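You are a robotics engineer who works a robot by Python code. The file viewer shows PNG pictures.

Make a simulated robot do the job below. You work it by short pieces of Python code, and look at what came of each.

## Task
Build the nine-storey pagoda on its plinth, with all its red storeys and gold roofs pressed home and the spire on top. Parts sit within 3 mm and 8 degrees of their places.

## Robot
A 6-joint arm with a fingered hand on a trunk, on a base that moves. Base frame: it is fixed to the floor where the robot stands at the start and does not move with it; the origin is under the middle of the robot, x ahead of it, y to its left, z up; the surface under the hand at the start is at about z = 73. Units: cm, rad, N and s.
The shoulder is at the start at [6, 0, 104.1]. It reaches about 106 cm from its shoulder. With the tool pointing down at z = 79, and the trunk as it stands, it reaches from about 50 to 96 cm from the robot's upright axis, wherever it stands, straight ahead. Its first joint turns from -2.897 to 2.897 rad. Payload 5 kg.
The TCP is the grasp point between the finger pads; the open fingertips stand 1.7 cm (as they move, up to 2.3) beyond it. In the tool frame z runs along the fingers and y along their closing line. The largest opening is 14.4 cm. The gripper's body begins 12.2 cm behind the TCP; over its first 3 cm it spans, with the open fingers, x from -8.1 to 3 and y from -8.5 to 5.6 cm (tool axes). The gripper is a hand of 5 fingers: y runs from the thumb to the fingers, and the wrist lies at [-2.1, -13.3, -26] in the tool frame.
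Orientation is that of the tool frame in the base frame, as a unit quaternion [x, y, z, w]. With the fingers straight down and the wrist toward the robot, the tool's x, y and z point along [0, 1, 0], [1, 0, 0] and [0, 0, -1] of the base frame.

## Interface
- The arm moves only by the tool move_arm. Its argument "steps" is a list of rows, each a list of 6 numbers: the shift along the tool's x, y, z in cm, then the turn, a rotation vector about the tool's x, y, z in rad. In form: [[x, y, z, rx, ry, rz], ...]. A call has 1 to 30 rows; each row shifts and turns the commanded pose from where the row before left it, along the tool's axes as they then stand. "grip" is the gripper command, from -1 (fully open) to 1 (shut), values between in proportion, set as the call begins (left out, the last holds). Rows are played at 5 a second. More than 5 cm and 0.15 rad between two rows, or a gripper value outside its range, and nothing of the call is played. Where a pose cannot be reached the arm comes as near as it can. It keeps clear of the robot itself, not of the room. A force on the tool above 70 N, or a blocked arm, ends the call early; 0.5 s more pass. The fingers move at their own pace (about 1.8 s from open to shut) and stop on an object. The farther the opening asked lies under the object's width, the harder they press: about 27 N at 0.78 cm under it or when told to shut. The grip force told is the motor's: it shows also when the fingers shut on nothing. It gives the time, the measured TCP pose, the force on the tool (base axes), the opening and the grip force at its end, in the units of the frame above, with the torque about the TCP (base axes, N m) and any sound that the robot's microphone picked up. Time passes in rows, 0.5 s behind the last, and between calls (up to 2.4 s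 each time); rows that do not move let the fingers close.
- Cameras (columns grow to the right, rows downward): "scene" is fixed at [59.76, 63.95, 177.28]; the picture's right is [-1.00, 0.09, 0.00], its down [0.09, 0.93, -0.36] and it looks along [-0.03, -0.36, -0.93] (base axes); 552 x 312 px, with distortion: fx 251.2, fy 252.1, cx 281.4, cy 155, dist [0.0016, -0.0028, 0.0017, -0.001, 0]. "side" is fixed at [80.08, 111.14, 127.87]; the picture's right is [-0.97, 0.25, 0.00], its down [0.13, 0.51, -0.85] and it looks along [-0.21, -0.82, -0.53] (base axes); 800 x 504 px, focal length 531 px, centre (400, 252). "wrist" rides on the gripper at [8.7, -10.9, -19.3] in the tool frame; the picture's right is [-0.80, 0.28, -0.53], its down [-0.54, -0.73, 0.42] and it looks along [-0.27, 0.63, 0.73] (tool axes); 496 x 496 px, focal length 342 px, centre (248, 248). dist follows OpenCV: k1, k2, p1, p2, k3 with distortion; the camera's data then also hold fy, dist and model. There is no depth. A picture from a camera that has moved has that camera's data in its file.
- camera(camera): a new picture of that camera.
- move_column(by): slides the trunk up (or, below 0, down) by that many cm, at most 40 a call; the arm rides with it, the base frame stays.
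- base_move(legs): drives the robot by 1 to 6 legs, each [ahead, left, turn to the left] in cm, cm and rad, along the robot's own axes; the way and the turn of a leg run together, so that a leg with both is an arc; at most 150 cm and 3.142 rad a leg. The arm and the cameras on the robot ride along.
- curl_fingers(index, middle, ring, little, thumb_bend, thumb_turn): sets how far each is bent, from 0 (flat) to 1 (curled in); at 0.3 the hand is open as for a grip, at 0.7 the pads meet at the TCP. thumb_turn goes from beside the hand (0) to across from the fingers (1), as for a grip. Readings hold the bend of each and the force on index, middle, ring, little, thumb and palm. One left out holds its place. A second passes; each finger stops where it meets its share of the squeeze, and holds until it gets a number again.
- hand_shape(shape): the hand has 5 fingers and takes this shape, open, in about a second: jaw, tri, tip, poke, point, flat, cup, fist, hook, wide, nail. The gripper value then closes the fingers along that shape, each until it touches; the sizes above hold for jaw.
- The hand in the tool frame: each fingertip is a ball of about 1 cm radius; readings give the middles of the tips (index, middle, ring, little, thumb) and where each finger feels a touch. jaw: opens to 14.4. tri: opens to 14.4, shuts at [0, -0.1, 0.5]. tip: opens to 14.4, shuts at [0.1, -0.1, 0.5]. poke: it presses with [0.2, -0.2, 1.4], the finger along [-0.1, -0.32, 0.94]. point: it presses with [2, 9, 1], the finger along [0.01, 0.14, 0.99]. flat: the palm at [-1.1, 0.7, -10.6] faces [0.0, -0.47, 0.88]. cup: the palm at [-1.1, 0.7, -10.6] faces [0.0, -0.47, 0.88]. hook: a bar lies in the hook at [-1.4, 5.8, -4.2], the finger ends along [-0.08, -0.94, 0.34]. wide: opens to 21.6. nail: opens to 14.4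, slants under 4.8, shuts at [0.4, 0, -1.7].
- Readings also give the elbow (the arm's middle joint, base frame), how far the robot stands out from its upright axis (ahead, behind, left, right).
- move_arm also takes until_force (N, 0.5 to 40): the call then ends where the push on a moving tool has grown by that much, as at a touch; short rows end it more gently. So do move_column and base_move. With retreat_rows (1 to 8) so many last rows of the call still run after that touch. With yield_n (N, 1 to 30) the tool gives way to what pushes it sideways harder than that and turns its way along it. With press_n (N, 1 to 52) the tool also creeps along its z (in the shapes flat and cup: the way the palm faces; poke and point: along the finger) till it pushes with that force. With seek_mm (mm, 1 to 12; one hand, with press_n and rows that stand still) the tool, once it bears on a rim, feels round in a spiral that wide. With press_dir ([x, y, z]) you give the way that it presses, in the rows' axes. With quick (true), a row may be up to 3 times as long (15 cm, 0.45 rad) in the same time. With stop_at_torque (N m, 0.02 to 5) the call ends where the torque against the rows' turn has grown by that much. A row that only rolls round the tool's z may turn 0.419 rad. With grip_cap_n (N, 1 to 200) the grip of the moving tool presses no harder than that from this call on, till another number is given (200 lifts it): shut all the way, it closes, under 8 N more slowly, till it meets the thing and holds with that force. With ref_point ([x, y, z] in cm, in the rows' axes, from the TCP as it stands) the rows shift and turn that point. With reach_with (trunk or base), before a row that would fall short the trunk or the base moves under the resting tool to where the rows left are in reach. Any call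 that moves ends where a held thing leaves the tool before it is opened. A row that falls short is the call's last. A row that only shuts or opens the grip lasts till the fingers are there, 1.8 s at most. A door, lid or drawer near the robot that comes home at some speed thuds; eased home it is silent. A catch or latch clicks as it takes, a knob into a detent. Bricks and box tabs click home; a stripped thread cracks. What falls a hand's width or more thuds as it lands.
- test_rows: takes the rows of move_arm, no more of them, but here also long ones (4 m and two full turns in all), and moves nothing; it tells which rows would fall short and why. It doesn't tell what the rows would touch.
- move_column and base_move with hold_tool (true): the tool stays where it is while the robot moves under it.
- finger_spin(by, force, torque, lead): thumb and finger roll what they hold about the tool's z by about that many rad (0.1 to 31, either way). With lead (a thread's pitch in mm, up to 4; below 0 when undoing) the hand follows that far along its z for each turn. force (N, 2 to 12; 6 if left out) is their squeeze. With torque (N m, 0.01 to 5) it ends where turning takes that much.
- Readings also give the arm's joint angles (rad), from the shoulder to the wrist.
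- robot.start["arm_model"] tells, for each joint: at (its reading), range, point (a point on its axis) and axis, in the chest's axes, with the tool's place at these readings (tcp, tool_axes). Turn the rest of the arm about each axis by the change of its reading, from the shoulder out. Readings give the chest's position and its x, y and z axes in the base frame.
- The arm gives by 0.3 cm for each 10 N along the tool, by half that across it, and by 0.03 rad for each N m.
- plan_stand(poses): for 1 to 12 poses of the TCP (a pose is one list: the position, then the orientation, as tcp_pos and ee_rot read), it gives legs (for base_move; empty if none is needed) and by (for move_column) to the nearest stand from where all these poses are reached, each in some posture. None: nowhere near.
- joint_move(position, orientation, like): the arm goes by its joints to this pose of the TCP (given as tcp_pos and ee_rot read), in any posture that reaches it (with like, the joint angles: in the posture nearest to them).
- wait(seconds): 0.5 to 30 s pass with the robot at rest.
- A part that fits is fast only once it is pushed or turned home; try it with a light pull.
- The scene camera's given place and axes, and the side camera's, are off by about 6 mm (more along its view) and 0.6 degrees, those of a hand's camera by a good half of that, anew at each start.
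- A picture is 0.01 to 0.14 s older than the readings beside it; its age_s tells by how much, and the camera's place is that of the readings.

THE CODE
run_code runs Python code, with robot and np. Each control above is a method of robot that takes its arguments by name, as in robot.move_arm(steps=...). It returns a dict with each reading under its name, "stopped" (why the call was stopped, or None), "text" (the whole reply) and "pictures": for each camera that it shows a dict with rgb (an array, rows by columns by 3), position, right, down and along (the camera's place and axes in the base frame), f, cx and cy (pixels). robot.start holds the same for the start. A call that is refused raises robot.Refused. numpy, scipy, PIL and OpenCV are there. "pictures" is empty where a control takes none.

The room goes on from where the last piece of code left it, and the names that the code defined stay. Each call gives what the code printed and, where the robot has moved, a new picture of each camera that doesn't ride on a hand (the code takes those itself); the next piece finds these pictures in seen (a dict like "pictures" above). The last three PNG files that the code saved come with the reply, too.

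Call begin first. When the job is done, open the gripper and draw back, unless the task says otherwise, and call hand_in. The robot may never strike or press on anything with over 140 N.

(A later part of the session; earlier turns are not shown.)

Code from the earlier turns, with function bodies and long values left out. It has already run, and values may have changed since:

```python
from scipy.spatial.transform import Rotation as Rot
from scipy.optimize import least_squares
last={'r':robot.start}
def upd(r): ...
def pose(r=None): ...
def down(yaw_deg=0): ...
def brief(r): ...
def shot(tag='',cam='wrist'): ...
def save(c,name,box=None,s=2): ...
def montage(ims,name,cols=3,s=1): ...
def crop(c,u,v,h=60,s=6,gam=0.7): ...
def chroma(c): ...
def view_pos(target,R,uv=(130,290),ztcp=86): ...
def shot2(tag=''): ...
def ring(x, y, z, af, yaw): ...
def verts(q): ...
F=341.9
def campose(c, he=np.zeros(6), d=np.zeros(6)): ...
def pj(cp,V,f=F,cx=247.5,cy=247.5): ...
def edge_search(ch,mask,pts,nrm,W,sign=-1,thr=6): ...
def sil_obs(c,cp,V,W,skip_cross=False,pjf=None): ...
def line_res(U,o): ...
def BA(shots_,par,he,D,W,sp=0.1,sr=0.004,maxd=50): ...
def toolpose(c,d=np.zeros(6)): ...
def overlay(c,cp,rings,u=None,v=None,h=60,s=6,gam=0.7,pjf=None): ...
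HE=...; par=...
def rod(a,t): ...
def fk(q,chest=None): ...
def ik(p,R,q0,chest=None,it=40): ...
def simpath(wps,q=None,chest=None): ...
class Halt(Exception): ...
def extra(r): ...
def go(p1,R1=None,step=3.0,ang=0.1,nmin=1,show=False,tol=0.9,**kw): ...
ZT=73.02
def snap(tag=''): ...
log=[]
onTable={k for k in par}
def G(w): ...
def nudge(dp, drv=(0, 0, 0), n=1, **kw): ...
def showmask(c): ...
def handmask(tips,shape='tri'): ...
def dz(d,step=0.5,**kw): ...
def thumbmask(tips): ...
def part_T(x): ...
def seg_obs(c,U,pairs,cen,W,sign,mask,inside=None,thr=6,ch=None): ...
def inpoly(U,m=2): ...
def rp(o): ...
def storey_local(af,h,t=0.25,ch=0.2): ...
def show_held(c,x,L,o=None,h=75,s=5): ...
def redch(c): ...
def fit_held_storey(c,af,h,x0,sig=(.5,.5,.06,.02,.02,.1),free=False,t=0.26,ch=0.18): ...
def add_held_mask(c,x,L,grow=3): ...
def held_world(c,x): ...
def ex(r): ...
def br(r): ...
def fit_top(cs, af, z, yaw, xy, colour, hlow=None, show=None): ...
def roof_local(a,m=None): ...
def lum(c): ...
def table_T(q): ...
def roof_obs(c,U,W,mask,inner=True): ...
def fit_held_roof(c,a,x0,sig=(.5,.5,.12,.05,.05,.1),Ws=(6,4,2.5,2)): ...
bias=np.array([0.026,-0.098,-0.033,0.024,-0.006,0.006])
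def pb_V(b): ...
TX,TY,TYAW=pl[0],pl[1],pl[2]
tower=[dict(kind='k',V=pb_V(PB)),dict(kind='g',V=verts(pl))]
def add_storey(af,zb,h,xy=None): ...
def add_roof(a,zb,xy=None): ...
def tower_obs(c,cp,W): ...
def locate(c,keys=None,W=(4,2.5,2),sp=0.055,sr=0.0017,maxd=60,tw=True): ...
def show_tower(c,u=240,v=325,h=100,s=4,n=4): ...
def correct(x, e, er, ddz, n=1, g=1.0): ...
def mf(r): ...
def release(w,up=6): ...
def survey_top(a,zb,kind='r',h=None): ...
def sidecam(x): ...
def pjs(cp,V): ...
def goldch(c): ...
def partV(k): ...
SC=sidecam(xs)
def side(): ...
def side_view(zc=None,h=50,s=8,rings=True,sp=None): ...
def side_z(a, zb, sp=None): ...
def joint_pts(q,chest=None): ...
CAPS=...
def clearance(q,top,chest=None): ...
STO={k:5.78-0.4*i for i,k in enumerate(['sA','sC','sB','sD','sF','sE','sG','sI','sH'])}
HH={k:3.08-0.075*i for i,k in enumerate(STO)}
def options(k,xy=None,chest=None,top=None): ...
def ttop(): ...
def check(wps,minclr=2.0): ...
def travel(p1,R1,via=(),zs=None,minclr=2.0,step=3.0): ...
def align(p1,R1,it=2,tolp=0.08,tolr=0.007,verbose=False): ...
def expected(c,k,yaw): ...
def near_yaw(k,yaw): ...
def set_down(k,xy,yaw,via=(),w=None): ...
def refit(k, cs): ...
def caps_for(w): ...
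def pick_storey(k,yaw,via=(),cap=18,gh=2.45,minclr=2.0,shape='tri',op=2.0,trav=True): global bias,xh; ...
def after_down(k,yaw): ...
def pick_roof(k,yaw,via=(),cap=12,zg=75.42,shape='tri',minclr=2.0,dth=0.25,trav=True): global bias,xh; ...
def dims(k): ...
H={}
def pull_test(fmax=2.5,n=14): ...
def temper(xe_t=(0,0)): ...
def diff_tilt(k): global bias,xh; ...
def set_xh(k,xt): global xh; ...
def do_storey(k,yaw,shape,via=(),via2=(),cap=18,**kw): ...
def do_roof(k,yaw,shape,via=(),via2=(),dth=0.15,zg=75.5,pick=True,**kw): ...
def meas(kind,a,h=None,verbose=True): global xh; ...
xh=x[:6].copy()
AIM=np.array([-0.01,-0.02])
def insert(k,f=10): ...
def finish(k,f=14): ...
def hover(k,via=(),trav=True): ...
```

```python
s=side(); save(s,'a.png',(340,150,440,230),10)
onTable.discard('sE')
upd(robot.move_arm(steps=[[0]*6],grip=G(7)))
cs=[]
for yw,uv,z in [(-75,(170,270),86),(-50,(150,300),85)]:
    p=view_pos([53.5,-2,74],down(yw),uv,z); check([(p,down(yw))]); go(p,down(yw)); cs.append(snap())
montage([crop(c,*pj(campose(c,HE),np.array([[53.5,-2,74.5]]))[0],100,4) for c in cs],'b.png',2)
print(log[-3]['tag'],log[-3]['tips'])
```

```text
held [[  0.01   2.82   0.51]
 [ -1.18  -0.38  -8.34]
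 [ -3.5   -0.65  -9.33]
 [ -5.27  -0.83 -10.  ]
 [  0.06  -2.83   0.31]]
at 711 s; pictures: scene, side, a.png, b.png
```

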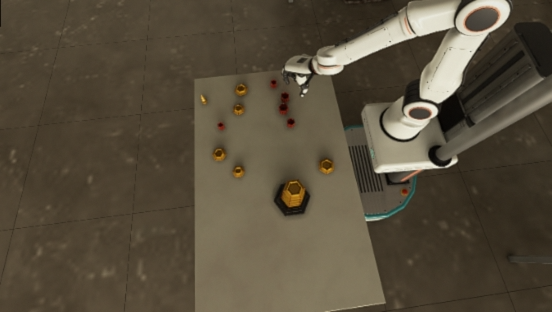

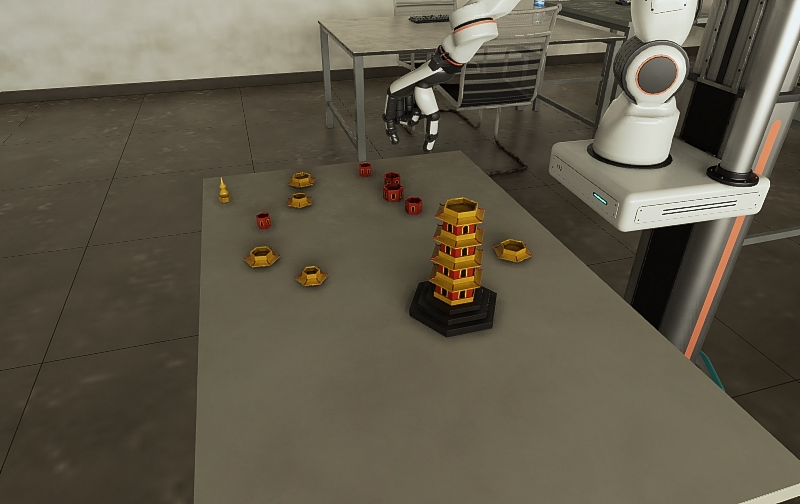

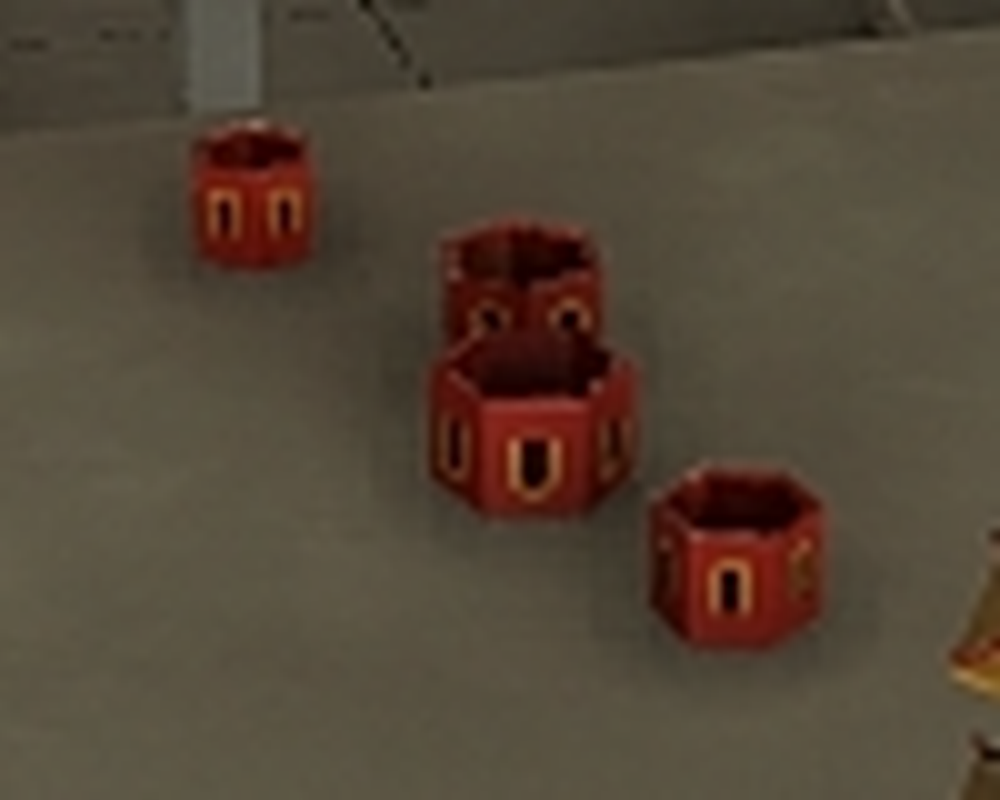

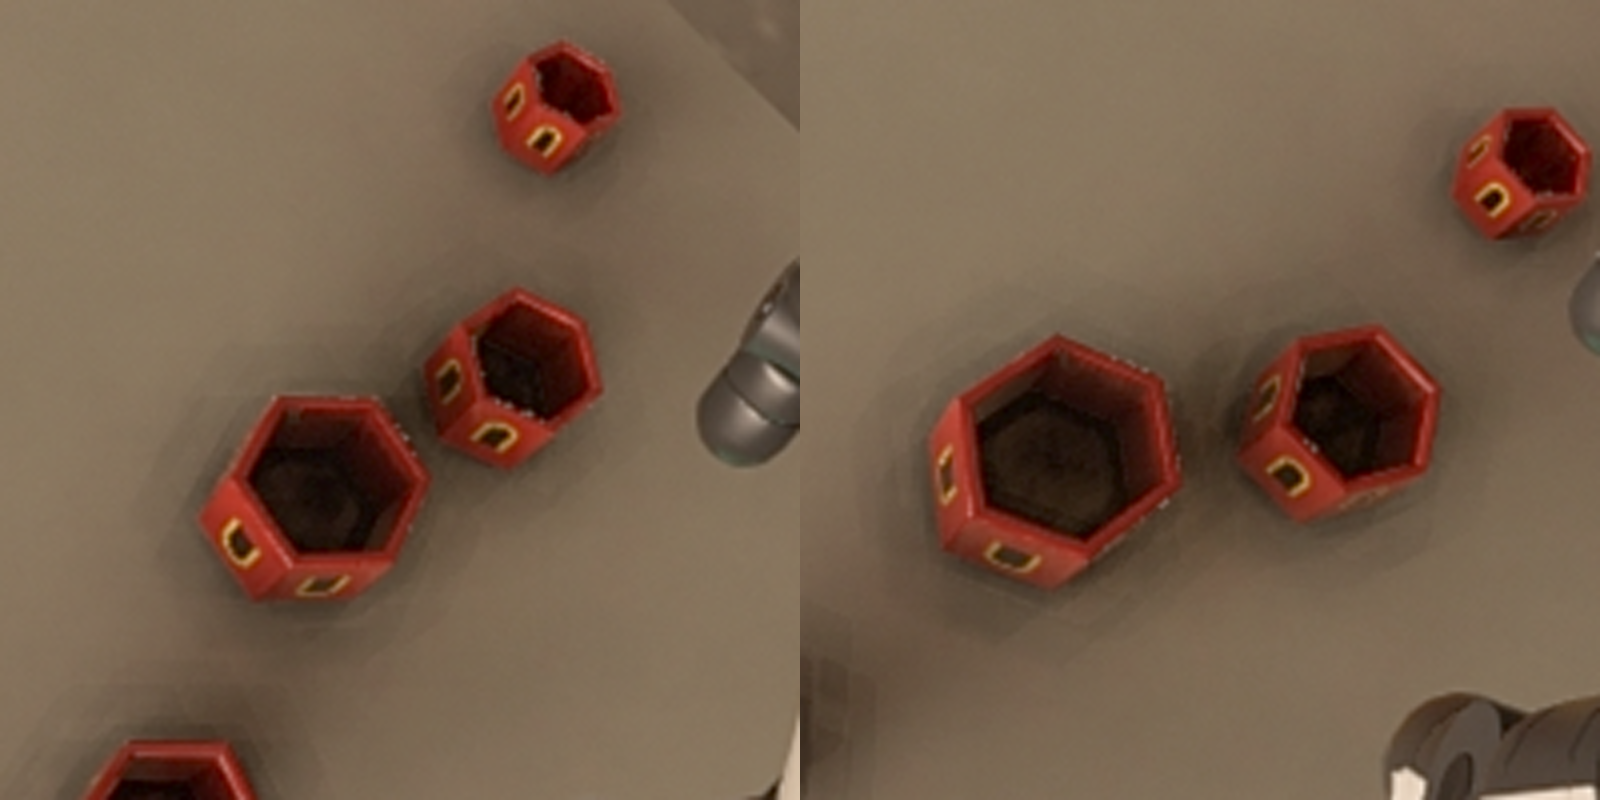

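```python
def coarse(k,cs,uvs):
    p=np.mean([onz_c(c,uv,ZT+HH[k]) for c,uv in zip(cs,uvs)],0); best=None
    for c in cs: locate(c)
    cps=[campose(c,HE,c['d']) for c in cs]
    for yw in range(0,60,10):
        q=np.r_[p[:2],yw,STO[k],ZT,STO[k],ZT+HH[k]]
        for W in (5,4,2.5,2):
            ob=[(cp,np.array(sil_obs(c,cp,verts(q),W))) for c,cp in zip(cs,cps)]
            s=least_squares(lambda t:np.concatenate([line_res(pj(cp,verts(np.r_[t,q[3:]])),o) for cp,o in ob]),q[:3],loss='cauchy',f_scale=W/4); q[:3]=s.x
        sc=(abs(s.fun)<0.5).sum()
        if best is None or sc>best[0]: best=(sc,q.copy(),np.median(abs(s.fun)))
    q=best[1]; q[2]%=60; par[k]=q; print(k,q.round(2),best[0],best[2])
def onz_c(c,uv,z):
    pc,Rm=campose(c,HE,c['d0']); d=Rm@np.array([(uv[0]-247.5)/F,(uv[1]-247.5)/F,1]); return pc+d*(z-pc[2])/d[2]
org=[pj(campose(c,HE),np.array([[53.5,-2,74.5]]))[0].astype(int)-100 for c in cs]
coarse('sF',cs,[org[0]+np.array([333,480])/4,org[1]+np.array([270,445])/4])
coarse('sE',cs,[org[0]+np.array([533,357])/4,org[1]+np.array([560,405])/4])
onTable|={'sE','sF'}
montage([overlay(c,campose(c,HE,c['d']),[verts(par['sF'])[:6],verts(par['sF'])[6:],verts(par['sE'])[:6],verts(par['sE'])[6:]],h=100,s=3) for c in cs],'a.png',2)
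print('\n'.join(options('sF',top=ttop())))
# search a place and heading for the flip
def tilt(yaw,th): return down(yaw)*Rot.from_rotvec([0,np.radians(th),0])
print('tool x at th=+40:',tilt(0,40).as_matrix()[:,0].round(2))
def low_clear(q):
    p,R,_=fk(q); J=joint_pts(q); caps=[(p+R@np.array(a),p+R@np.array(b),r) for a,b,r in CAPS[1:2]+CAPS[4:]]+[(J[4],J[3],6)]
    zt=min(min(a[2],b[2])-r for a,b,r in caps)-ZT; dp=99
    for a,b,r in caps:
        Q=a+np.linspace(0,1,10)[:,None]*(b-a)
        for k in onTable-{'sF'}|{'spire'}:
            dr=np.maximum(np.hypot(Q[:,0]-par[k][0],Q[:,1]-par[k][1])-par[k][3]*0.58,0); dp=min(dp,(np.hypot(dr,np.maximum(Q[:,2]-(ZT+(6 if k=='spire' else 3)),0))-r).min())
    return round(zt,1),round(dp,1)
CAPS[:5]=caps_for(5.5)
for xy in [(64,6),(68,14),(72,12)]:
    for yw in (-70,-50,-30,-10,10):
        q0,e=ik(np.r_[xy,75.2],down(yw),[0,0.6,0,1.7,-1,0.9,1.3],it=200); out=[]
        for th in (-50,40):
            s=simpath([(np.r_[xy,75.2],tilt(yw,th))],q=q0); out.append((th,float(s['marg']),float(s['sing']),float(s['err']),clearance(s['q'],ttop())[0],tuple(float(v) for v in low_clear(s['q']))))
        print(xy,yw,out)
```

```text
sF [53.22  1.61 17.8   4.18 73.02  4.18 75.8 ] 80 0.22927449898868613
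sE [51.92 -4.93 53.33  3.78 73.02  3.78 75.72] 57 0.15066972096454423
yaw -102 (rel -83) e0.0 m0.57 j5 1.07 clr (21.9, 10)
yaw -42 (rel -23) e0.0 m0.23 j5 0.34 clr (21.5, 9)
yaw 18 (rel 37) e0.0 m0.39 j5 0.59 clr (33.5, 9)
yaw 78 (rel 97) e0.0 m0.26 j5 1.32 clr (30.7, 1)
tool x at th=+40: [0.   0.77 0.64]
(64, 6) -70 [(-50, 0.68, 0.81, 0.0, 16.6, (3.2, 1.1)), (40, -0.75, 0.51, 0.0, 23.0, (2.7, 2.5))]
(64, 6) -50 [(-50, 0.56, 0.52, 0.0, 12.5, (3.3, 1.7)), (40, -1.03, 0.29, 0.0, 27.3, (2.4, 2.2))]
(64, 6) -30 [(-50, 0.5, 0.23, 0.0, 8.3, (2.8, 3.7)), (40, -1.53, 0.13, 0.01, 30.8, (2.4, 2.9))]
(64, 6) -10 [(-50, 0.5, 0.08, 0.0, 6.9, (2.7, 4.9)), (40, 0.51, 0.11, 0.01, 32.2, (2.4, 3.4))]
(64, 6) 10 [(-50, 0.39, 0.16, 0.01, 11.6, (2.7, 3.3)), (40, 0.59, 0.38, 0.0, 33.7, (2.7, 2.4))]
(68, 14) -70 [(-50, 0.29, 0.95, 0.0, 9.4, (3.1, 3.8)), (40, -0.62, 0.59, 0.0, 15.6, (2.6, 4.3))]
(68, 14) -50 [(-50, 0.7, 0.65, 0.0, 8.7, (3.1, 2.1)), (40, -0.92, 0.35, 0.0, 19.4, (2.6, 5.7))]
(68, 14) -30 [(-50, 0.61, 0.35, 0.0, 4.5, (3.4, 5.0)), (40, -1.27, 0.15, 0.01, 23.9, (2.7, 4.8))]
(68, 14) -10 [(-50, 0.59, 0.05, 0.01, 1.1, (3.0, 5.6)), (40, -1.94, 0.04, 0.0, 25.3, (2.4, 2.4))]
(68, 14) 10 [(-50, 0.53, 0.07, 0.01, 3.2, (2.8, 6.0)), (40, 0.64, 0.26, 0.0, 26.3, (2.4, 1.2))]
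(72, 12) -70 [(-50, 0.25, 0.97, 4.09, 11.0, (1.8, 3.1)), (40, -0.58, 0.55, 0.0, 16.9, (2.4, 3.7))]
(72, 12) -50 [(-50, 0.74, 0.65, 0.0, 10.4, (2.9, 1.7)), (40, -0.97, 0.29, 0.0, 21.7, (2.3, 3.5))]
(72, 12) -30 [(-50, 0.75, 0.34, 0.0, 8.1, (3.4, 2.4)), (40, -1.4, 0.07, 0.01, 26.2, (2.2, 1.3))]
(72, 12) -10 [(-50, 0.74, 0.05, 0.01, 5.1, (3.1, 3.4)), (40, 0.74, 0.05, 0.01, 28.5, (2.2, -0.8))]
(72, 12) 10 [(-50, 0.66, 0.03, 0.01, 4.9, (3.2, 3.6)), (40, 0.79, 0.3, 0.0, 29.7, (2.7, -0.2))]
at 711 s; pictures: a.png
```

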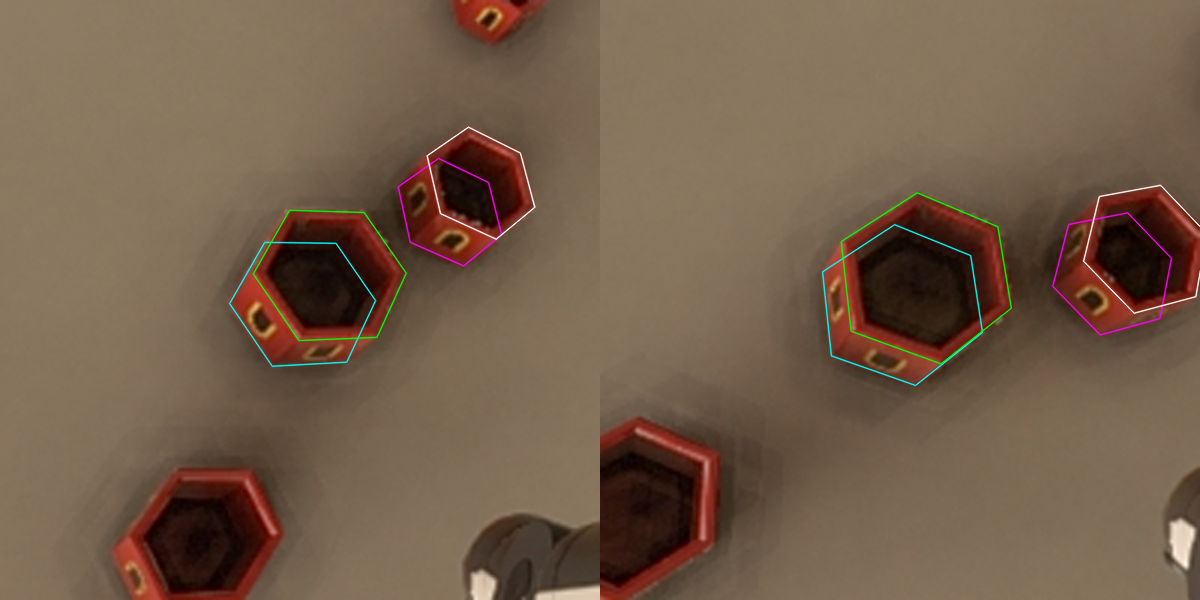

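```python
for xy in [(62,6),(63,10),(62,15),(65,16)]:
    for yw in (20,35,50,65):
        q0,e=ik(np.r_[xy,75.2],down(yw),[0,0.6,0,1.7,1,0.9,-1.5],it=200); out=[]
        for th in (-50,40):
            s=simpath([(np.r_[xy,75.2],tilt(yw,th))],q=q0); out.append((th,float(s['marg']),float(s['sing']),float(s['err']),clearance(s['q'],ttop())[0],tuple(float(v) for v in low_clear(s['q']))))
        print(xy,yw,out)
```

```text
(62, 6) 20 [(-50, -1.64, 0.27, 0.0, 16.7, (2.9, 1.3)), (40, 0.58, 0.53, 0.0, 32.1, (2.4, 2.3))]
(62, 6) 35 [(-50, -1.49, 0.42, 0.0, 22.0, (2.7, 1.4)), (40, 0.69, 0.74, 0.0, 31.4, (2.3, 0.1))]
(62, 6) 50 [(-50, -1.36, 0.59, 0.0, 22.6, (2.9, 2.5)), (40, 0.7, 0.95, 0.0, 30.6, (2.6, -0.2))]
(62, 6) 65 [(-50, -1.22, 0.78, 0.0, 23.4, (3.1, 3.9)), (40, 0.53, 1.16, 0.0, 29.8, (2.6, 0.2))]
(63, 10) 20 [(-50, -1.69, 0.23, 0.01, 12.3, (3.4, 3.3)), (40, 0.56, 0.47, 0.0, 29.0, (2.3, 1.4))]
(63, 10) 35 [(-50, -1.53, 0.37, 0.0, 18.2, (3.2, 2.2)), (40, 0.66, 0.68, 0.0, 27.9, (2.7, 0.8))]
(63, 10) 50 [(-50, -1.39, 0.54, 0.0, 18.8, (3.0, 2.0)), (40, 0.74, 0.89, 0.0, 27.1, (2.8, 1.2))]
(63, 10) 65 [(-50, -1.26, 0.73, 0.0, 19.6, (3.2, 2.8)), (40, 0.6, 1.11, 0.0, 26.3, (2.6, 1.5))]
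(62, 15) 20 [(-50, -1.74, 0.21, 0.01, 8.8, (3.0, 2.9)), (40, 0.48, 0.4, 0.0, 24.0, (2.7, 4.6))]
(62, 15) 35 [(-50, -1.58, 0.34, 0.0, 13.2, (3.1, 2.9)), (40, 0.57, 0.61, 0.0, 23.0, (2.3, 5.0))]
(62, 15) 50 [(-50, -1.45, 0.5, 0.0, 13.6, (2.6, 2.2)), (40, 0.69, 0.81, 0.0, 22.0, (2.7, 5.1))]
(62, 15) 65 [(-50, -1.33, 0.67, 0.0, 14.5, (3.0, 2.0)), (40, 0.62, 1.02, 0.0, 21.2, (2.6, 6.3))]
(65, 16) 20 [(-50, -1.79, 0.17, 0.01, 6.5, (2.8, 4.2)), (40, 0.57, 0.38, 0.0, 24.3, (2.4, 4.1))]
(65, 16) 35 [(-50, -1.59, 0.3, 0.0, 12.6, (2.8, 3.1)), (40, 0.66, 0.6, 0.0, 23.3, (2.6, 4.1))]
(65, 16) 50 [(-50, -1.43, 0.46, 0.0, 13.3, (3.0, 5.3)), (40, 0.78, 0.82, 0.0, 22.4, (2.8, 4.7))]
(65, 16) 65 [(-50, -1.29, 0.64, 0.0, 13.9, (3.2, 4.8)), (40, 0.66, 1.03, 0.0, 21.5, (2.8, 5.8))]
at 711 s; pictures: none, as the robot has not moved
```

```python
cpos,cax=np.array(last['r']['chest position']),np.array(last['r']['chest axes']).T
for up in (0,10):
  ch_=(cpos+[0,0,up],cax)
  for xy in [(62,15),(64,12)]:
    for yw in (-40,-20,0,18,35):
        q0,e=ik(np.r_[xy,75.2],down(yw),[0,0.6,0,1.9,-np.sign(yw+8)*0.8,-0.6,np.sign(yw+8)*0.8],ch_,it=200); out=[]
        for th in (-50,40):
            s=simpath([(np.r_[xy,75.2],tilt(yw,th))],q=q0,chest=ch_); out.append((th,float(s['marg']),float(s['sing']),float(s['err']),clearance(s['q'],ttop(),ch_)[0]))
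        print(up,xy,yw,q0.round(1),out)
```

```text
0 (62, 15) -40 [-0.1  0.5  0.   2.1  1.8 -0.5 -0.9] [(-50, 0.31, 0.49, 0.0, 2.3), (40, 0.21, 0.32, 0.0, 20.6)]
0 (62, 15) -20 [ 0.   0.4  0.   2.2  1.2 -0.2 -0.8] [(-50, 0.39, 0.23, 0.0, -1.6), (40, 0.35, 0.17, 0.01, 22.5)]
0 (62, 15) 0 [ 0.2  0.4  0.   2.2 -0.7 -0.2  0.7] [(-50, 0.39, 0.13, 0.01, 0.3), (40, 0.41, 0.16, 0.0, 23.9)]
0 (62, 15) 18 [ 0.2  0.5  0.   2.1 -1.5 -0.4  1.2] [(-50, 0.3, 0.2, 0.01, 8.0), (40, 0.47, 0.37, 0.0, 24.0)]
0 (62, 15) 35 [ 0.3  0.5  0.   2.  -1.7 -0.6  1.3] [(-50, 0.18, 0.34, 0.0, 13.2), (40, 0.57, 0.61, 0.0, 22.9)]
0 (64, 12) -40 [ 0.   0.5  0.   2.1  1.8 -0.5 -1. ] [(-50, 0.36, 0.46, 0.0, 5.8), (40, 0.29, 0.26, 0.0, 23.5)]
0 (64, 12) -20 [ 0.1  0.5  0.   2.1  1.2 -0.2 -0.9] [(-50, 0.46, 0.18, 0.01, 2.0), (40, 0.43, 0.12, 0.01, 25.8)]
0 (64, 12) 0 [ 0.2  0.5  0.   2.1 -1.1 -0.2  1. ] [(-50, 0.45, 0.1, 0.01, 2.7), (40, 0.49, 0.16, 0.01, 27.1)]
0 (64, 12) 18 [ 0.3  0.5  0.   2.  -1.6 -0.4  1.3] [(-50, 0.34, 0.19, 0.01, 9.4), (40, 0.56, 0.41, 0.0, 27.8)]
0 (64, 12) 35 [ 0.3  0.6  0.   1.9 -1.8 -0.7  1.4] [(-50, 0.24, 0.35, 0.0, 16.1), (40, 0.67, 0.65, 0.0, 26.1)]
10 (62, 15) -40 [-0.1  0.7  0.   2.1  1.4 -0.5 -0.5] [(-50, 0.37, 0.51, 0.0, 2.3), (40, 0.33, 0.48, 0.0, 20.6)]
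10 (62, 15) -20 [ 0.   0.7  0.   2.1  0.7 -0.4 -0.2] [(-50, 0.45, 0.4, 0.0, -1.8), (40, 0.42, 0.39, 0.0, 22.5)]
10 (62, 15) 0 [ 0.2  0.7  0.   2.1 -0.2 -0.4  0.3] [(-50, 0.45, 0.36, 0.0, 0.1), (40, 0.46, 0.36, 0.0, 23.7)]
10 (62, 15) 18 [ 0.2  0.7  0.   2.  -0.9 -0.4  0.7] [(-50, 0.39, 0.4, 0.0, 8.1), (40, 0.53, 0.43, 0.0, 23.7)]
10 (62, 15) 35 [ 0.3  0.8  0.   1.9 -1.4 -0.6  0.9] [(-50, 0.31, 0.48, 0.0, 13.2), (40, 0.63, 0.57, 0.0, 22.9)]
10 (64, 12) -40 [ 0.   0.7  0.   2.   1.4 -0.5 -0.5] [(-50, 0.41, 0.47, 0.0, 5.7), (40, 0.4, 0.43, 0.0, 23.3)]
10 (64, 12) -20 [ 0.1  0.7  0.   2.   0.6 -0.3 -0.2] [(-50, 0.52, 0.34, 0.0, 2.0), (40, 0.5, 0.34, 0.0, 25.6)]
10 (64, 12) 0 [ 0.2  0.7  0.   2.  -0.4 -0.3  0.4] [(-50, 0.51, 0.31, 0.0, 2.6), (40, 0.54, 0.32, 0.0, 26.9)]
10 (64, 12) 18 [ 0.3  0.8  0.   1.9 -1.1 -0.4  0.8] [(-50, 0.44, 0.37, 0.0, 9.5), (40, 0.62, 0.43, 0.0, 27.3)]
10 (64, 12) 35 [ 0.3  0.8  0.   1.8 -1.6 -0.6  1. ] [(-50, 0.36, 0.47, 0.0, 16.0), (40, 0.73, 0.6, 0.0, 26.2)]
at 711 s; pictures: none, as the robot has not moved
```

```python
def pick_storey(k,yaw,via=(),cap=8,gh=2.45,minclr=2.0,shape='tip',op=2.0,trav=True,lift=1.0):
    global xh,bias
    q=par[k]; a,h=STO[k],HH[k]; yaw=near_yaw(k,yaw); Rg=down(yaw)
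    if trav:
        if last['r']['shape']!=shape: upd(robot.hand_shape(shape=shape))
        upd(robot.move_arm(steps=[[0]*6],grip=G(a+op))); CAPS[:5]=caps_for(a+op)
        print(travel([q[0],q[1],79],Rg,via,minclr=minclr))
    check([([q[0],q[1],75.3],Rg)],minclr)
    c,pt,Rt=align([q[0],q[1],79],Rg,it=1)
    r=dz(ZT+gh+0.2-pt[2],0.5,until_force=4)
    if r['stopped']: raise Halt(br(r))
    c,pt,Rt=align([q[0],q[1],ZT+gh],Rg,it=3,tolp=0.06); xe=expected(c,k,yaw)
    upd(robot.move_arm(steps=[[0]*6],grip=G(a+0.5)))
    r=upd(robot.move_arm(steps=[[0]*6]*4,grip=1,grip_cap_n=cap)); r=upd(robot.wait(seconds=1.5)); print('grip',br(r))
    onTable.discard(k)
    dz(lift,0.33); r=upd(robot.wait(seconds=1)); print('lift',br(r))
    c=snap('held'); bias=np.zeros(6)
    x,sd,mad,o=fit_held_storey(c,a,h,xe,sig=(.4,.4,.05,.015,.03,.1)); xh=x[:6].copy(); print('exp',xe.round(3),'fit',xh.round(3),'mad',mad.round(2),len(o))
    return show_held(c,x,storey_local(a,h),o,h=60,s=5)
def held_check(k):
    c=snap('held'); a,h=dims(k)
    if k[0]=='s': x,sd,mad,o=fit_held_storey(c,a,h,xh,sig=(.4,.4,.05,.015,.03,.1))
    else: x,sd,mad,o=fit_held_roof(c,a,xh,sig=(.2,.2,.03,.004,.006,.05),Ws=(4,2.5,2))
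    d=x[:6]-xh; print('  moved',d.round(3),'mad',mad.round(2),br(last['r']).split('w=')[1],last['r']['fingertips'][0],last['r']['fingertips'][4]); return d
im=pick_storey('sF',18,via=[(64,6,-15)],cap=8,op=1.8); save(im,'a.png',s=1)
for i in range(3):
    upd(robot.move_arm(steps=[[0,0,-1.5,0,0,0],[0,0,-1.5,0,0,0],[0]*6,[0,0,1.5,0,0,0],[0,0,1.5,0,0,0],[0]*6,[0.6,0,0,0,0,0],[-0.6,0,0,0,0,0],[0]*6])); d=held_check('sF')
    if abs(d[5])>0.06: break
```

```text
{'q': array([ 0.6 ,  0.34,  0.  ,  2.18,  1.08,  0.61, -2.15]), 'marg': np.float64(0.16), 'sing': np.float64(0.35), 'err': np.float64(0.0), 'clr': (30.6, 9)}
  aligned 1 [ 0.09 -0.04 -0.08] [ 0. -3. -4.]
  aligned 1 [ 0.03  0.   -0.04] [-0. -2. -4.]
grip p=[53.    1.62 75.4 ] F=[-0.19, -0.06, 0.09] T=[-0.01, 0.02, 0.0] w=3.81 ff=[7.5, 0.1, 0.1, 0.0, 7.5, 0.0]  touch: [[-0.05, 2.1, 0.64], -, -, -, [-0.03, -2.21, 0.44]]
lift p=[53.07  1.67 76.36] F=[0.14, 0.15, -0.25] T=[-0.01, 0.07, -0.01] w=3.91 ff=[8.1, 0.0, 0.0, 0.0, 8.2, 0.0]  touch: [[-0.02, 2.14, 0.5], -, -, -, [-0.12, -2.11, 0.4]]
exp [-0.009  0.039  2.491 -0.002 -0.001  0.004] fit [-0.017 -0.009  2.489  0.012  0.03  -0.016] mad 0.26 75
  moved [ 0.006 -0.029  0.     0.021 -0.001  0.008] mad 0.21 3.91 ff=[8.1, 0.1, 0.0, 0.1, 8.0, 0.0]  touch: [[-0.04, 2.05, 0.49], -, -, -, [-0.1, -2.12, 0.34]] [-0.1, 2.72, 0.52] [-0.06, -3.0, 0.4]
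  moved [ 0.007 -0.03  -0.     0.021 -0.001  0.011] mad 0.19 3.91 ff=[8.1, 0.0, 0.0, 0.0, 8.2, 0.0]  touch: [[-0.01, 2.14, 0.58], -, -, -, [-0.07, -2.12, 0.38]] [-0.1, 2.72, 0.52] [-0.06, -3.0, 0.4]
  moved [-0.003 -0.012 -0.004  0.012 -0.005  0.005] mad 0.26 3.91 ff=[8.2, 0.0, 0.1, 0.0, 8.1, 0.0]  touch: [[0.05, 2.12, 0.48], -, -, -, [-0.09, -2.14, 0.35]] [-0.1, 2.72, 0.52] [-0.06, -3.0, 0.4]
at 735 s; pictures: scene, side, a.png
```

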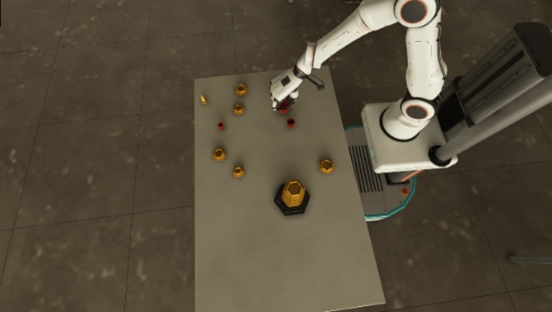

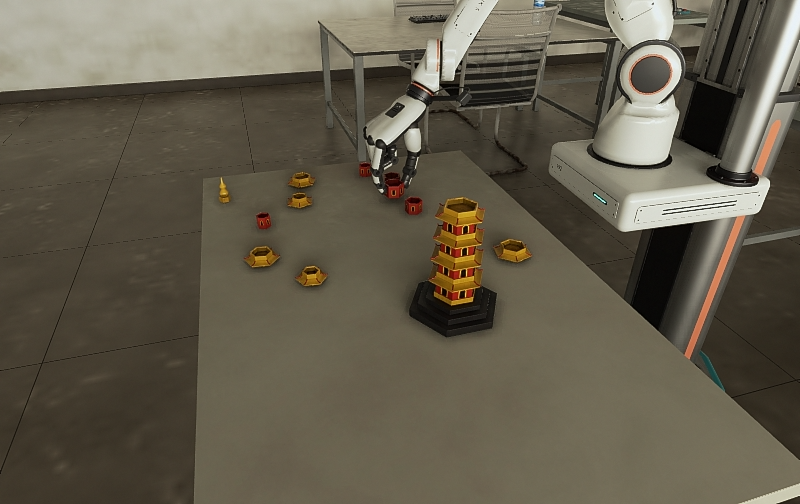

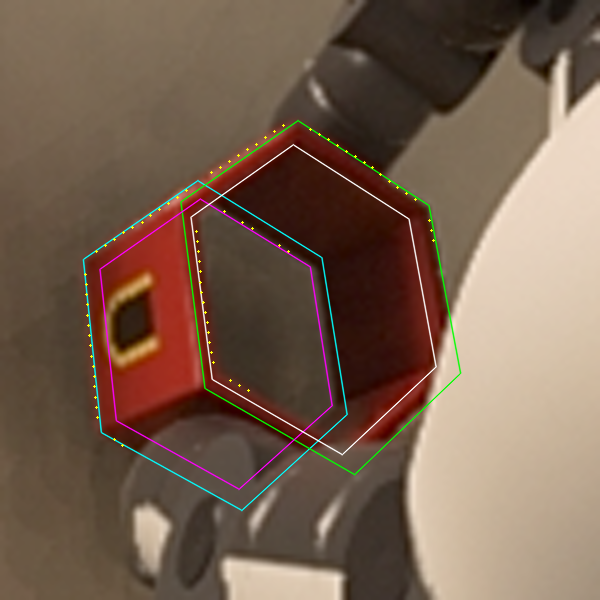

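```python
def set_down(k,xy,yaw,via=(),w=None,zs=81):
    p,R=part_T(xh-bias); Rt=Rot.from_euler('z',yaw,degrees=True)*R.inv(); pt=np.r_[xy,ZT]-Rt.apply(p)
    print(travel(pt+[0,0,1.5],Rt,via,zs=zs,step=1.2)); c,p1,_=align(pt+[0,0,0.6],Rt,it=1)
    r=dz(-1.1,0.1,until_force=2.5); print('down',br(r))
    if not r['stopped']: raise Halt('no touch')
    release(w,5)
    par[k][:3]=[xy[0],xy[1],yaw%60]
xh[3:5]=0
set_down('sF',(63,14),40,w=6); i1=after_down('sF',40); save(i1,'a.png',s=1)
go([65,12,90],down(40)); r=upd(robot.move_column(by=5)); print(brief(r),r['joint angles'])
q0,e=ik(np.array([65,12,95.]),down(40),[0.3,0.5,0,1.9,-2.0,-0.7,1.6],it=200); print(q0.round(2),e)
print(simpath([([63,14,82],tilt(40,-50)),([63,14,74.8],tilt(40,-50)),([63,14,77],tilt(40,40)),([63,14,74.7],tilt(40,40))],q=q0))
```

```text
{'q': array([ 0.31,  0.54,  0.  ,  1.92,  0.93,  0.7 , -2.1 ]), 'marg': np.float64(0.38), 'sing': np.float64(0.59), 'err': np.float64(0.0), 'clr': (23.2, 0)}
  aligned 1 [-0.05 -0.02 -0.03] [-2.  0.  4.]
down p=[62.98 13.96 75.41] F=[0.1, -0.1, 1.2] T=[0.02, -0.01, -0.01] w=3.9 ff=[7.7, 0.0, 0.0, 0.0, 8.0, 0.0] STOP:stopped in row 10: the force on the tool changed by as much  touch: [[-0.01, 2.08, 0.48], -, -, -, [0.04, -2.15, 0.42]]
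rel p=[62.86 14.07 75.36] F=[0.31, -0.15, 0.24] T=[0.01, -0.02, 0.02] w=5.89 ff=[0.0, 0.0, 0.1, 0.1, 0.0, 0.0]  
refit sF [63. 14. 40.] -> [62.96 14.04 38.88] mad 0.12 76
p=[64.93 12.11 94.74] yaw=40.4 z=[-0.006  0.001 -1.   ] F=[0.9, 0.4, 0.4] T=[-0.01, -0.02, -0.02] w=5.89 ff=0.0 stop=None [0.34, 0.384, 0.0, 1.777, 0.559, 0.939, -1.819]
[ 0.34  0.38  0.    1.77 -2.09 -0.94  1.82] 4.3642261261234624e-05
{'q': array([ 0.45,  1.14,  0.  ,  1.23, -1.78, -1.52,  2.16]), 'marg': np.float64(0.18), 'sing': np.float64(0.29), 'err': np.float64(0.01)}
at 752 s; pictures: scene, side, a.png
```

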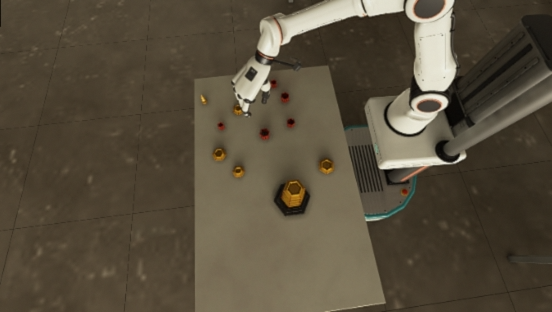

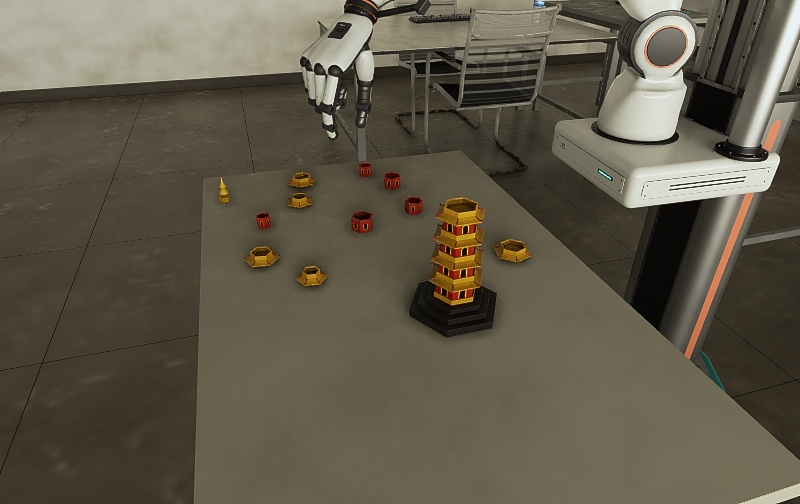

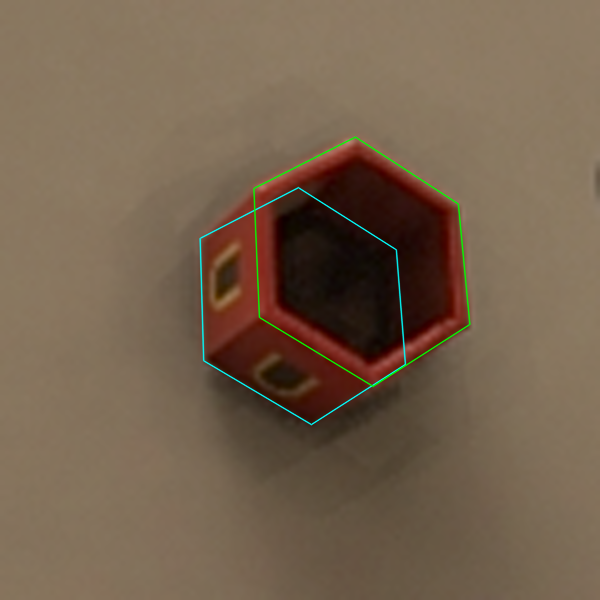

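```python
qa,e=ik(np.array([64,10,92.]),down(-9),last['r']['joint angles'],it=200); qa[4]=0; qa[6]=0; qa[5]=0.4; pa,Ra,_=fk(qa); Ra=Rot.from_matrix(Ra)
qb=qa.copy(); qb[5]=-0.4; qb[1]+=0.35; pb,Rb,_=fk(qb); Rb=Rot.from_matrix(Rb); print(qa.round(2),pa.round(1),pb.round(1))
q=par['sF']; YF=q[2]; PINCH=np.array([0,0,0.45])
def fpose(z,th,xy=None):
    R=tilt(YF,th); return np.r_[q[:2] if xy is None else xy,z]-R.apply(PINCH),R
print(check([(pa,Ra)]))
print(simpath([([66,12,88],tilt(15,-30)),fpose(84,-50),fpose(74.5,-50)],q=qb))
print(simpath([fpose(84,-50),fpose(74.5,-50)],q=qb))
```

```text
[0.22 0.24 0.   2.06 0.   0.4  0.  ] [60.9 11.8 90.7] [68.6  8.1 78.6]
{'q': array([ 0.22,  0.24,  0.  ,  2.06, -0.  ,  0.4 ,  0.  ]), 'marg': np.float64(0.51), 'sing': np.float64(0.4), 'err': np.float64(0.01), 'clr': (26.1, 3)}
{'q': array([-0.02,  0.71,  0.  ,  2.32,  0.43, -1.07, -0.83]), 'marg': np.float64(0.16), 'sing': np.float64(0.26), 'err': np.float64(0.0)}
{'q': array([-0.02,  0.71,  0.  ,  2.32,  0.43, -1.07, -0.83]), 'marg': np.float64(0.16), 'sing': np.float64(0.4), 'err': np.float64(0.01)}
at 752 s; pictures: none, as the robot has not moved
```

```python
qa,e=ik(np.array([64,10,97.]),down(-9),last['r']['joint angles'],it=200); qa[4]=0; qa[6]=0; qa[5]=0.4; pa,Ra,_=fk(qa); Ra=Rot.from_matrix(Ra)
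qb=qa.copy(); qb[5]=-0.4; pb,Rb,_=fk(qb); Rb=Rot.from_matrix(Rb); print(qa.round(2),pa.round(1),pb.round(1))
s=simpath([fpose(86,-50),fpose(74.5,-50)],q=qb); print(s)
if s['marg']>0.1 and s['sing']>0.22 and pb[2]>88:
    check([(pa,Ra)]); go(pa,Ra,show=True); print(last['r']['joint angles'])
    r=upd(robot.joint_move(position=[float(x) for x in pb],orientation=[float(x) for x in Rb.as_quat()],like=[float(x) for x in qb])); print(brief(r),r['joint angles'])
    print(check([fpose(86,-50),fpose(74.5,-50)]))
    upd(robot.move_arm(steps=[[0]*6],grip=G(5.8)))
    go(*fpose(86,-50),show=True); go(*fpose(79,-50),step=1.5,show=True); print(last['r']['joint angles'])
    c,pt,Rt=align(*fpose(79,-50),it=1); V=verts(q); save(overlay(c,campose(c,HE,c['d']),[V[:6],V[6:]],240,325,h=120,s=3),'a.png',s=1)
```

```text
[0.22 0.16 0.   2.02 0.   0.4  0.  ] [64.  11.1 97. ] [ 76.7   6.3 110.3]
{'q': array([-0.02,  0.71,  0.  ,  2.32,  0.43, -1.07, -0.83]), 'marg': np.float64(0.15), 'sing': np.float64(0.4), 'err': np.float64(0.0)}
p=[63.87 11.21 97.07] yaw=-20.9 z=[ 0.02   0.147 -0.989] F=[0.8, 0.6, 0.4] T=[-0.03, 0.01, 0.02] w=5.89 ff=0.0 stop=None joints allow a turn about the tool's z of: [0.0, 0.0]
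[0.211, 0.155, 0.0, 2.032, -0.014, 0.38, 0.038]
p=[ 76.68   6.3  110.32] yaw=-0.1 z=[ 0.582 -0.225 -0.781] F=[-0.8, -0.4, 0.0] T=[-0.01, -0.04, 0.03] w=5.89 ff=0.1 stop=None [0.213, 0.162, 0.0, 2.018, 0.021, -0.396, -0.019]
{'q': array([-0.02,  0.71,  0.  ,  2.32,  0.43, -1.07, -0.83]), 'marg': np.float64(0.15), 'sing': np.float64(0.4), 'err': np.float64(0.0), 'clr': (14.0, 7)}
p=[62.73 14.35 86.19] yaw=39.0 z=[ 0.482 -0.598 -0.641] F=[-0.1, 0.7, 0.0] T=[-0.04, -0.01, 0.02] w=5.8 ff=0.2 stop=None joints allow a turn about the tool's z of: [3.491, -0.524]
p=[62.82 14.25 79.33] yaw=38.7 z=[ 0.477 -0.599 -0.643] F=[0.1, 1.1, -0.3] T=[0.01, 0.01, 0.0] w=5.8 ff=0.0 stop=None joints allow a turn about the tool's z of: [3.84, -2.967]
[-0.019, 0.56, 0.0, 2.365, 0.41, -0.955, -0.892]
  aligned 1 [ 0.   -0.02 -0.01] [0. 0. 1.]
at 761 s; pictures: scene, side, a.png
```

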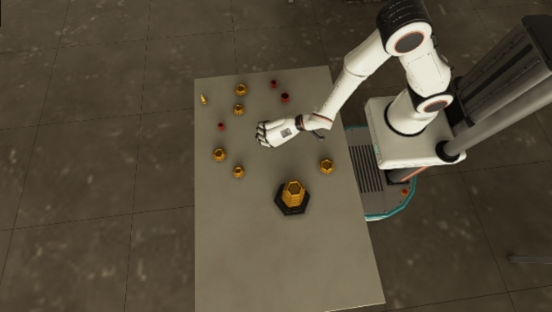

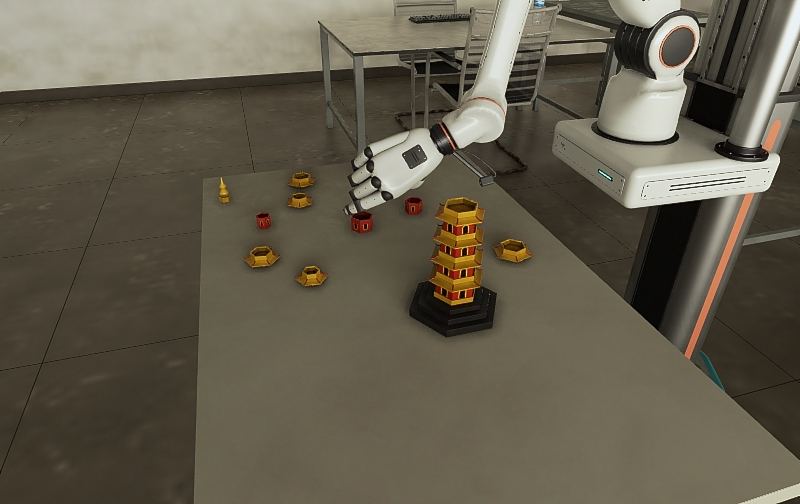

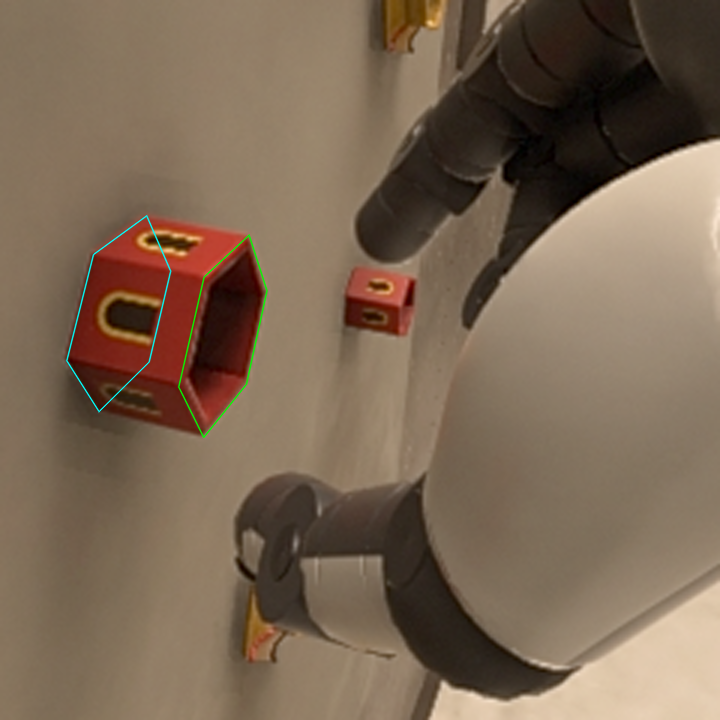

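```python
r=dz(-4.2,0.3,until_force=3); print(br(r))
if r['stopped']: raise Halt('touch')
c,pt,Rt=align(*fpose(74.52,-50),it=3,tolp=0.06); print(br(last['r']))
upd(robot.move_arm(steps=[[0]*6],grip=G(4.7)))
r=upd(robot.move_arm(steps=[[0]*6]*4,grip=1,grip_cap_n=8)); r=upd(robot.wait(seconds=1.5)); print('grip',br(r))
onTable.discard('sF'); c0=snap()
dz(2.6,0.3); c1=snap()
def rot(deg,st=0.06,**kw):
    n=int(np.ceil(abs(np.radians(deg))/st)); r=upd(robot.move_arm(steps=[[0,0,0,0,float(np.radians(deg)/n),0]]*n,ref_point=[0,0,0.45],**kw)); print(br(r)); 
    p,R=pose(); print('  pinch',(p+R.apply(PINCH)).round(2),'z',R.as_matrix()[:,2].round(3),'y',R.as_matrix()[:,1].round(3))
    if r['stopped']: raise Halt(r['stopped'])
    return r
print(check([fpose(77.1,40)]))
rot(45); rot(45); c2=snap()
montage([crop(c,240,325,80,3) for c in (c0,c1,c2)],'a.png',3)
s=side(); u,v=pjs(SC,np.array([[63,14,77]]))[0]; save(crop(s,u,v,50,6),'b.png',s=1)
```

```text
p=[62.71 14.26 75.14] F=[0.5, -0.7, 0.8] T=[0.01, -0.01, 0.0] w=5.8 ff=[0.0, 0.1, 0.1, 0.1, 0.1, 0.0]  
  aligned 1 [ 0.01  0.04 -0.07] [ 0. -1.  1.]
p=[62.62 14.22 74.77] F=[0.5, 0.1, 0.7] T=[-0.01, -0.01, -0.01] w=5.8 ff=[0.0, 0.0, 0.0, 0.1, 0.1, 0.0]  
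grip p=[62.61 14.22 74.78] F=[0.05, -0.18, -0.13] T=[-0.02, 0.0, -0.01] w=3.88 ff=[6.5, 0.1, 0.1, 0.1, 6.6, 0.1]  touch: [[0.0, 1.94, 0.54], -, -, -, [0.01, -2.16, 0.46]]
{'q': array([ 0.46,  1.08,  0.  ,  1.27, -1.78, -1.53,  2.19]), 'marg': np.float64(0.21), 'sing': np.float64(0.42), 'err': np.float64(0.0), 'clr': (14.5, 7)}
p=[62.7  13.85 77.49] F=[-0.1, -0.2, -0.4] T=[0.0, 0.01, 0.0] w=3.67 ff=[6.7, 0.1, 0.1, 0.0, 6.6, 0.0]  touch: [[0.02, 2.12, 0.65], -, -, -, [0.01, -2.09, 0.38]]
  pinch [62.73 13.82 77.04] z [ 0.056 -0.064 -0.996] y [0.778 0.628 0.003]
p=[63.01 13.69 77.36] F=[0.2, 0.5, 1.2] T=[-0.02, 0.0, 0.02] w=3.67 ff=[6.5, 0.0, 0.1, 0.0, 6.5, 0.1]  touch: [[0.0, 2.11, 0.49], -, -, -, [0.02, -2.14, 0.38]]
  pinch [62.83 13.92 77.02] z [-0.406  0.502 -0.764] y [0.774 0.633 0.004]
at 778 s; pictures: scene, side, a.png, b.png
```

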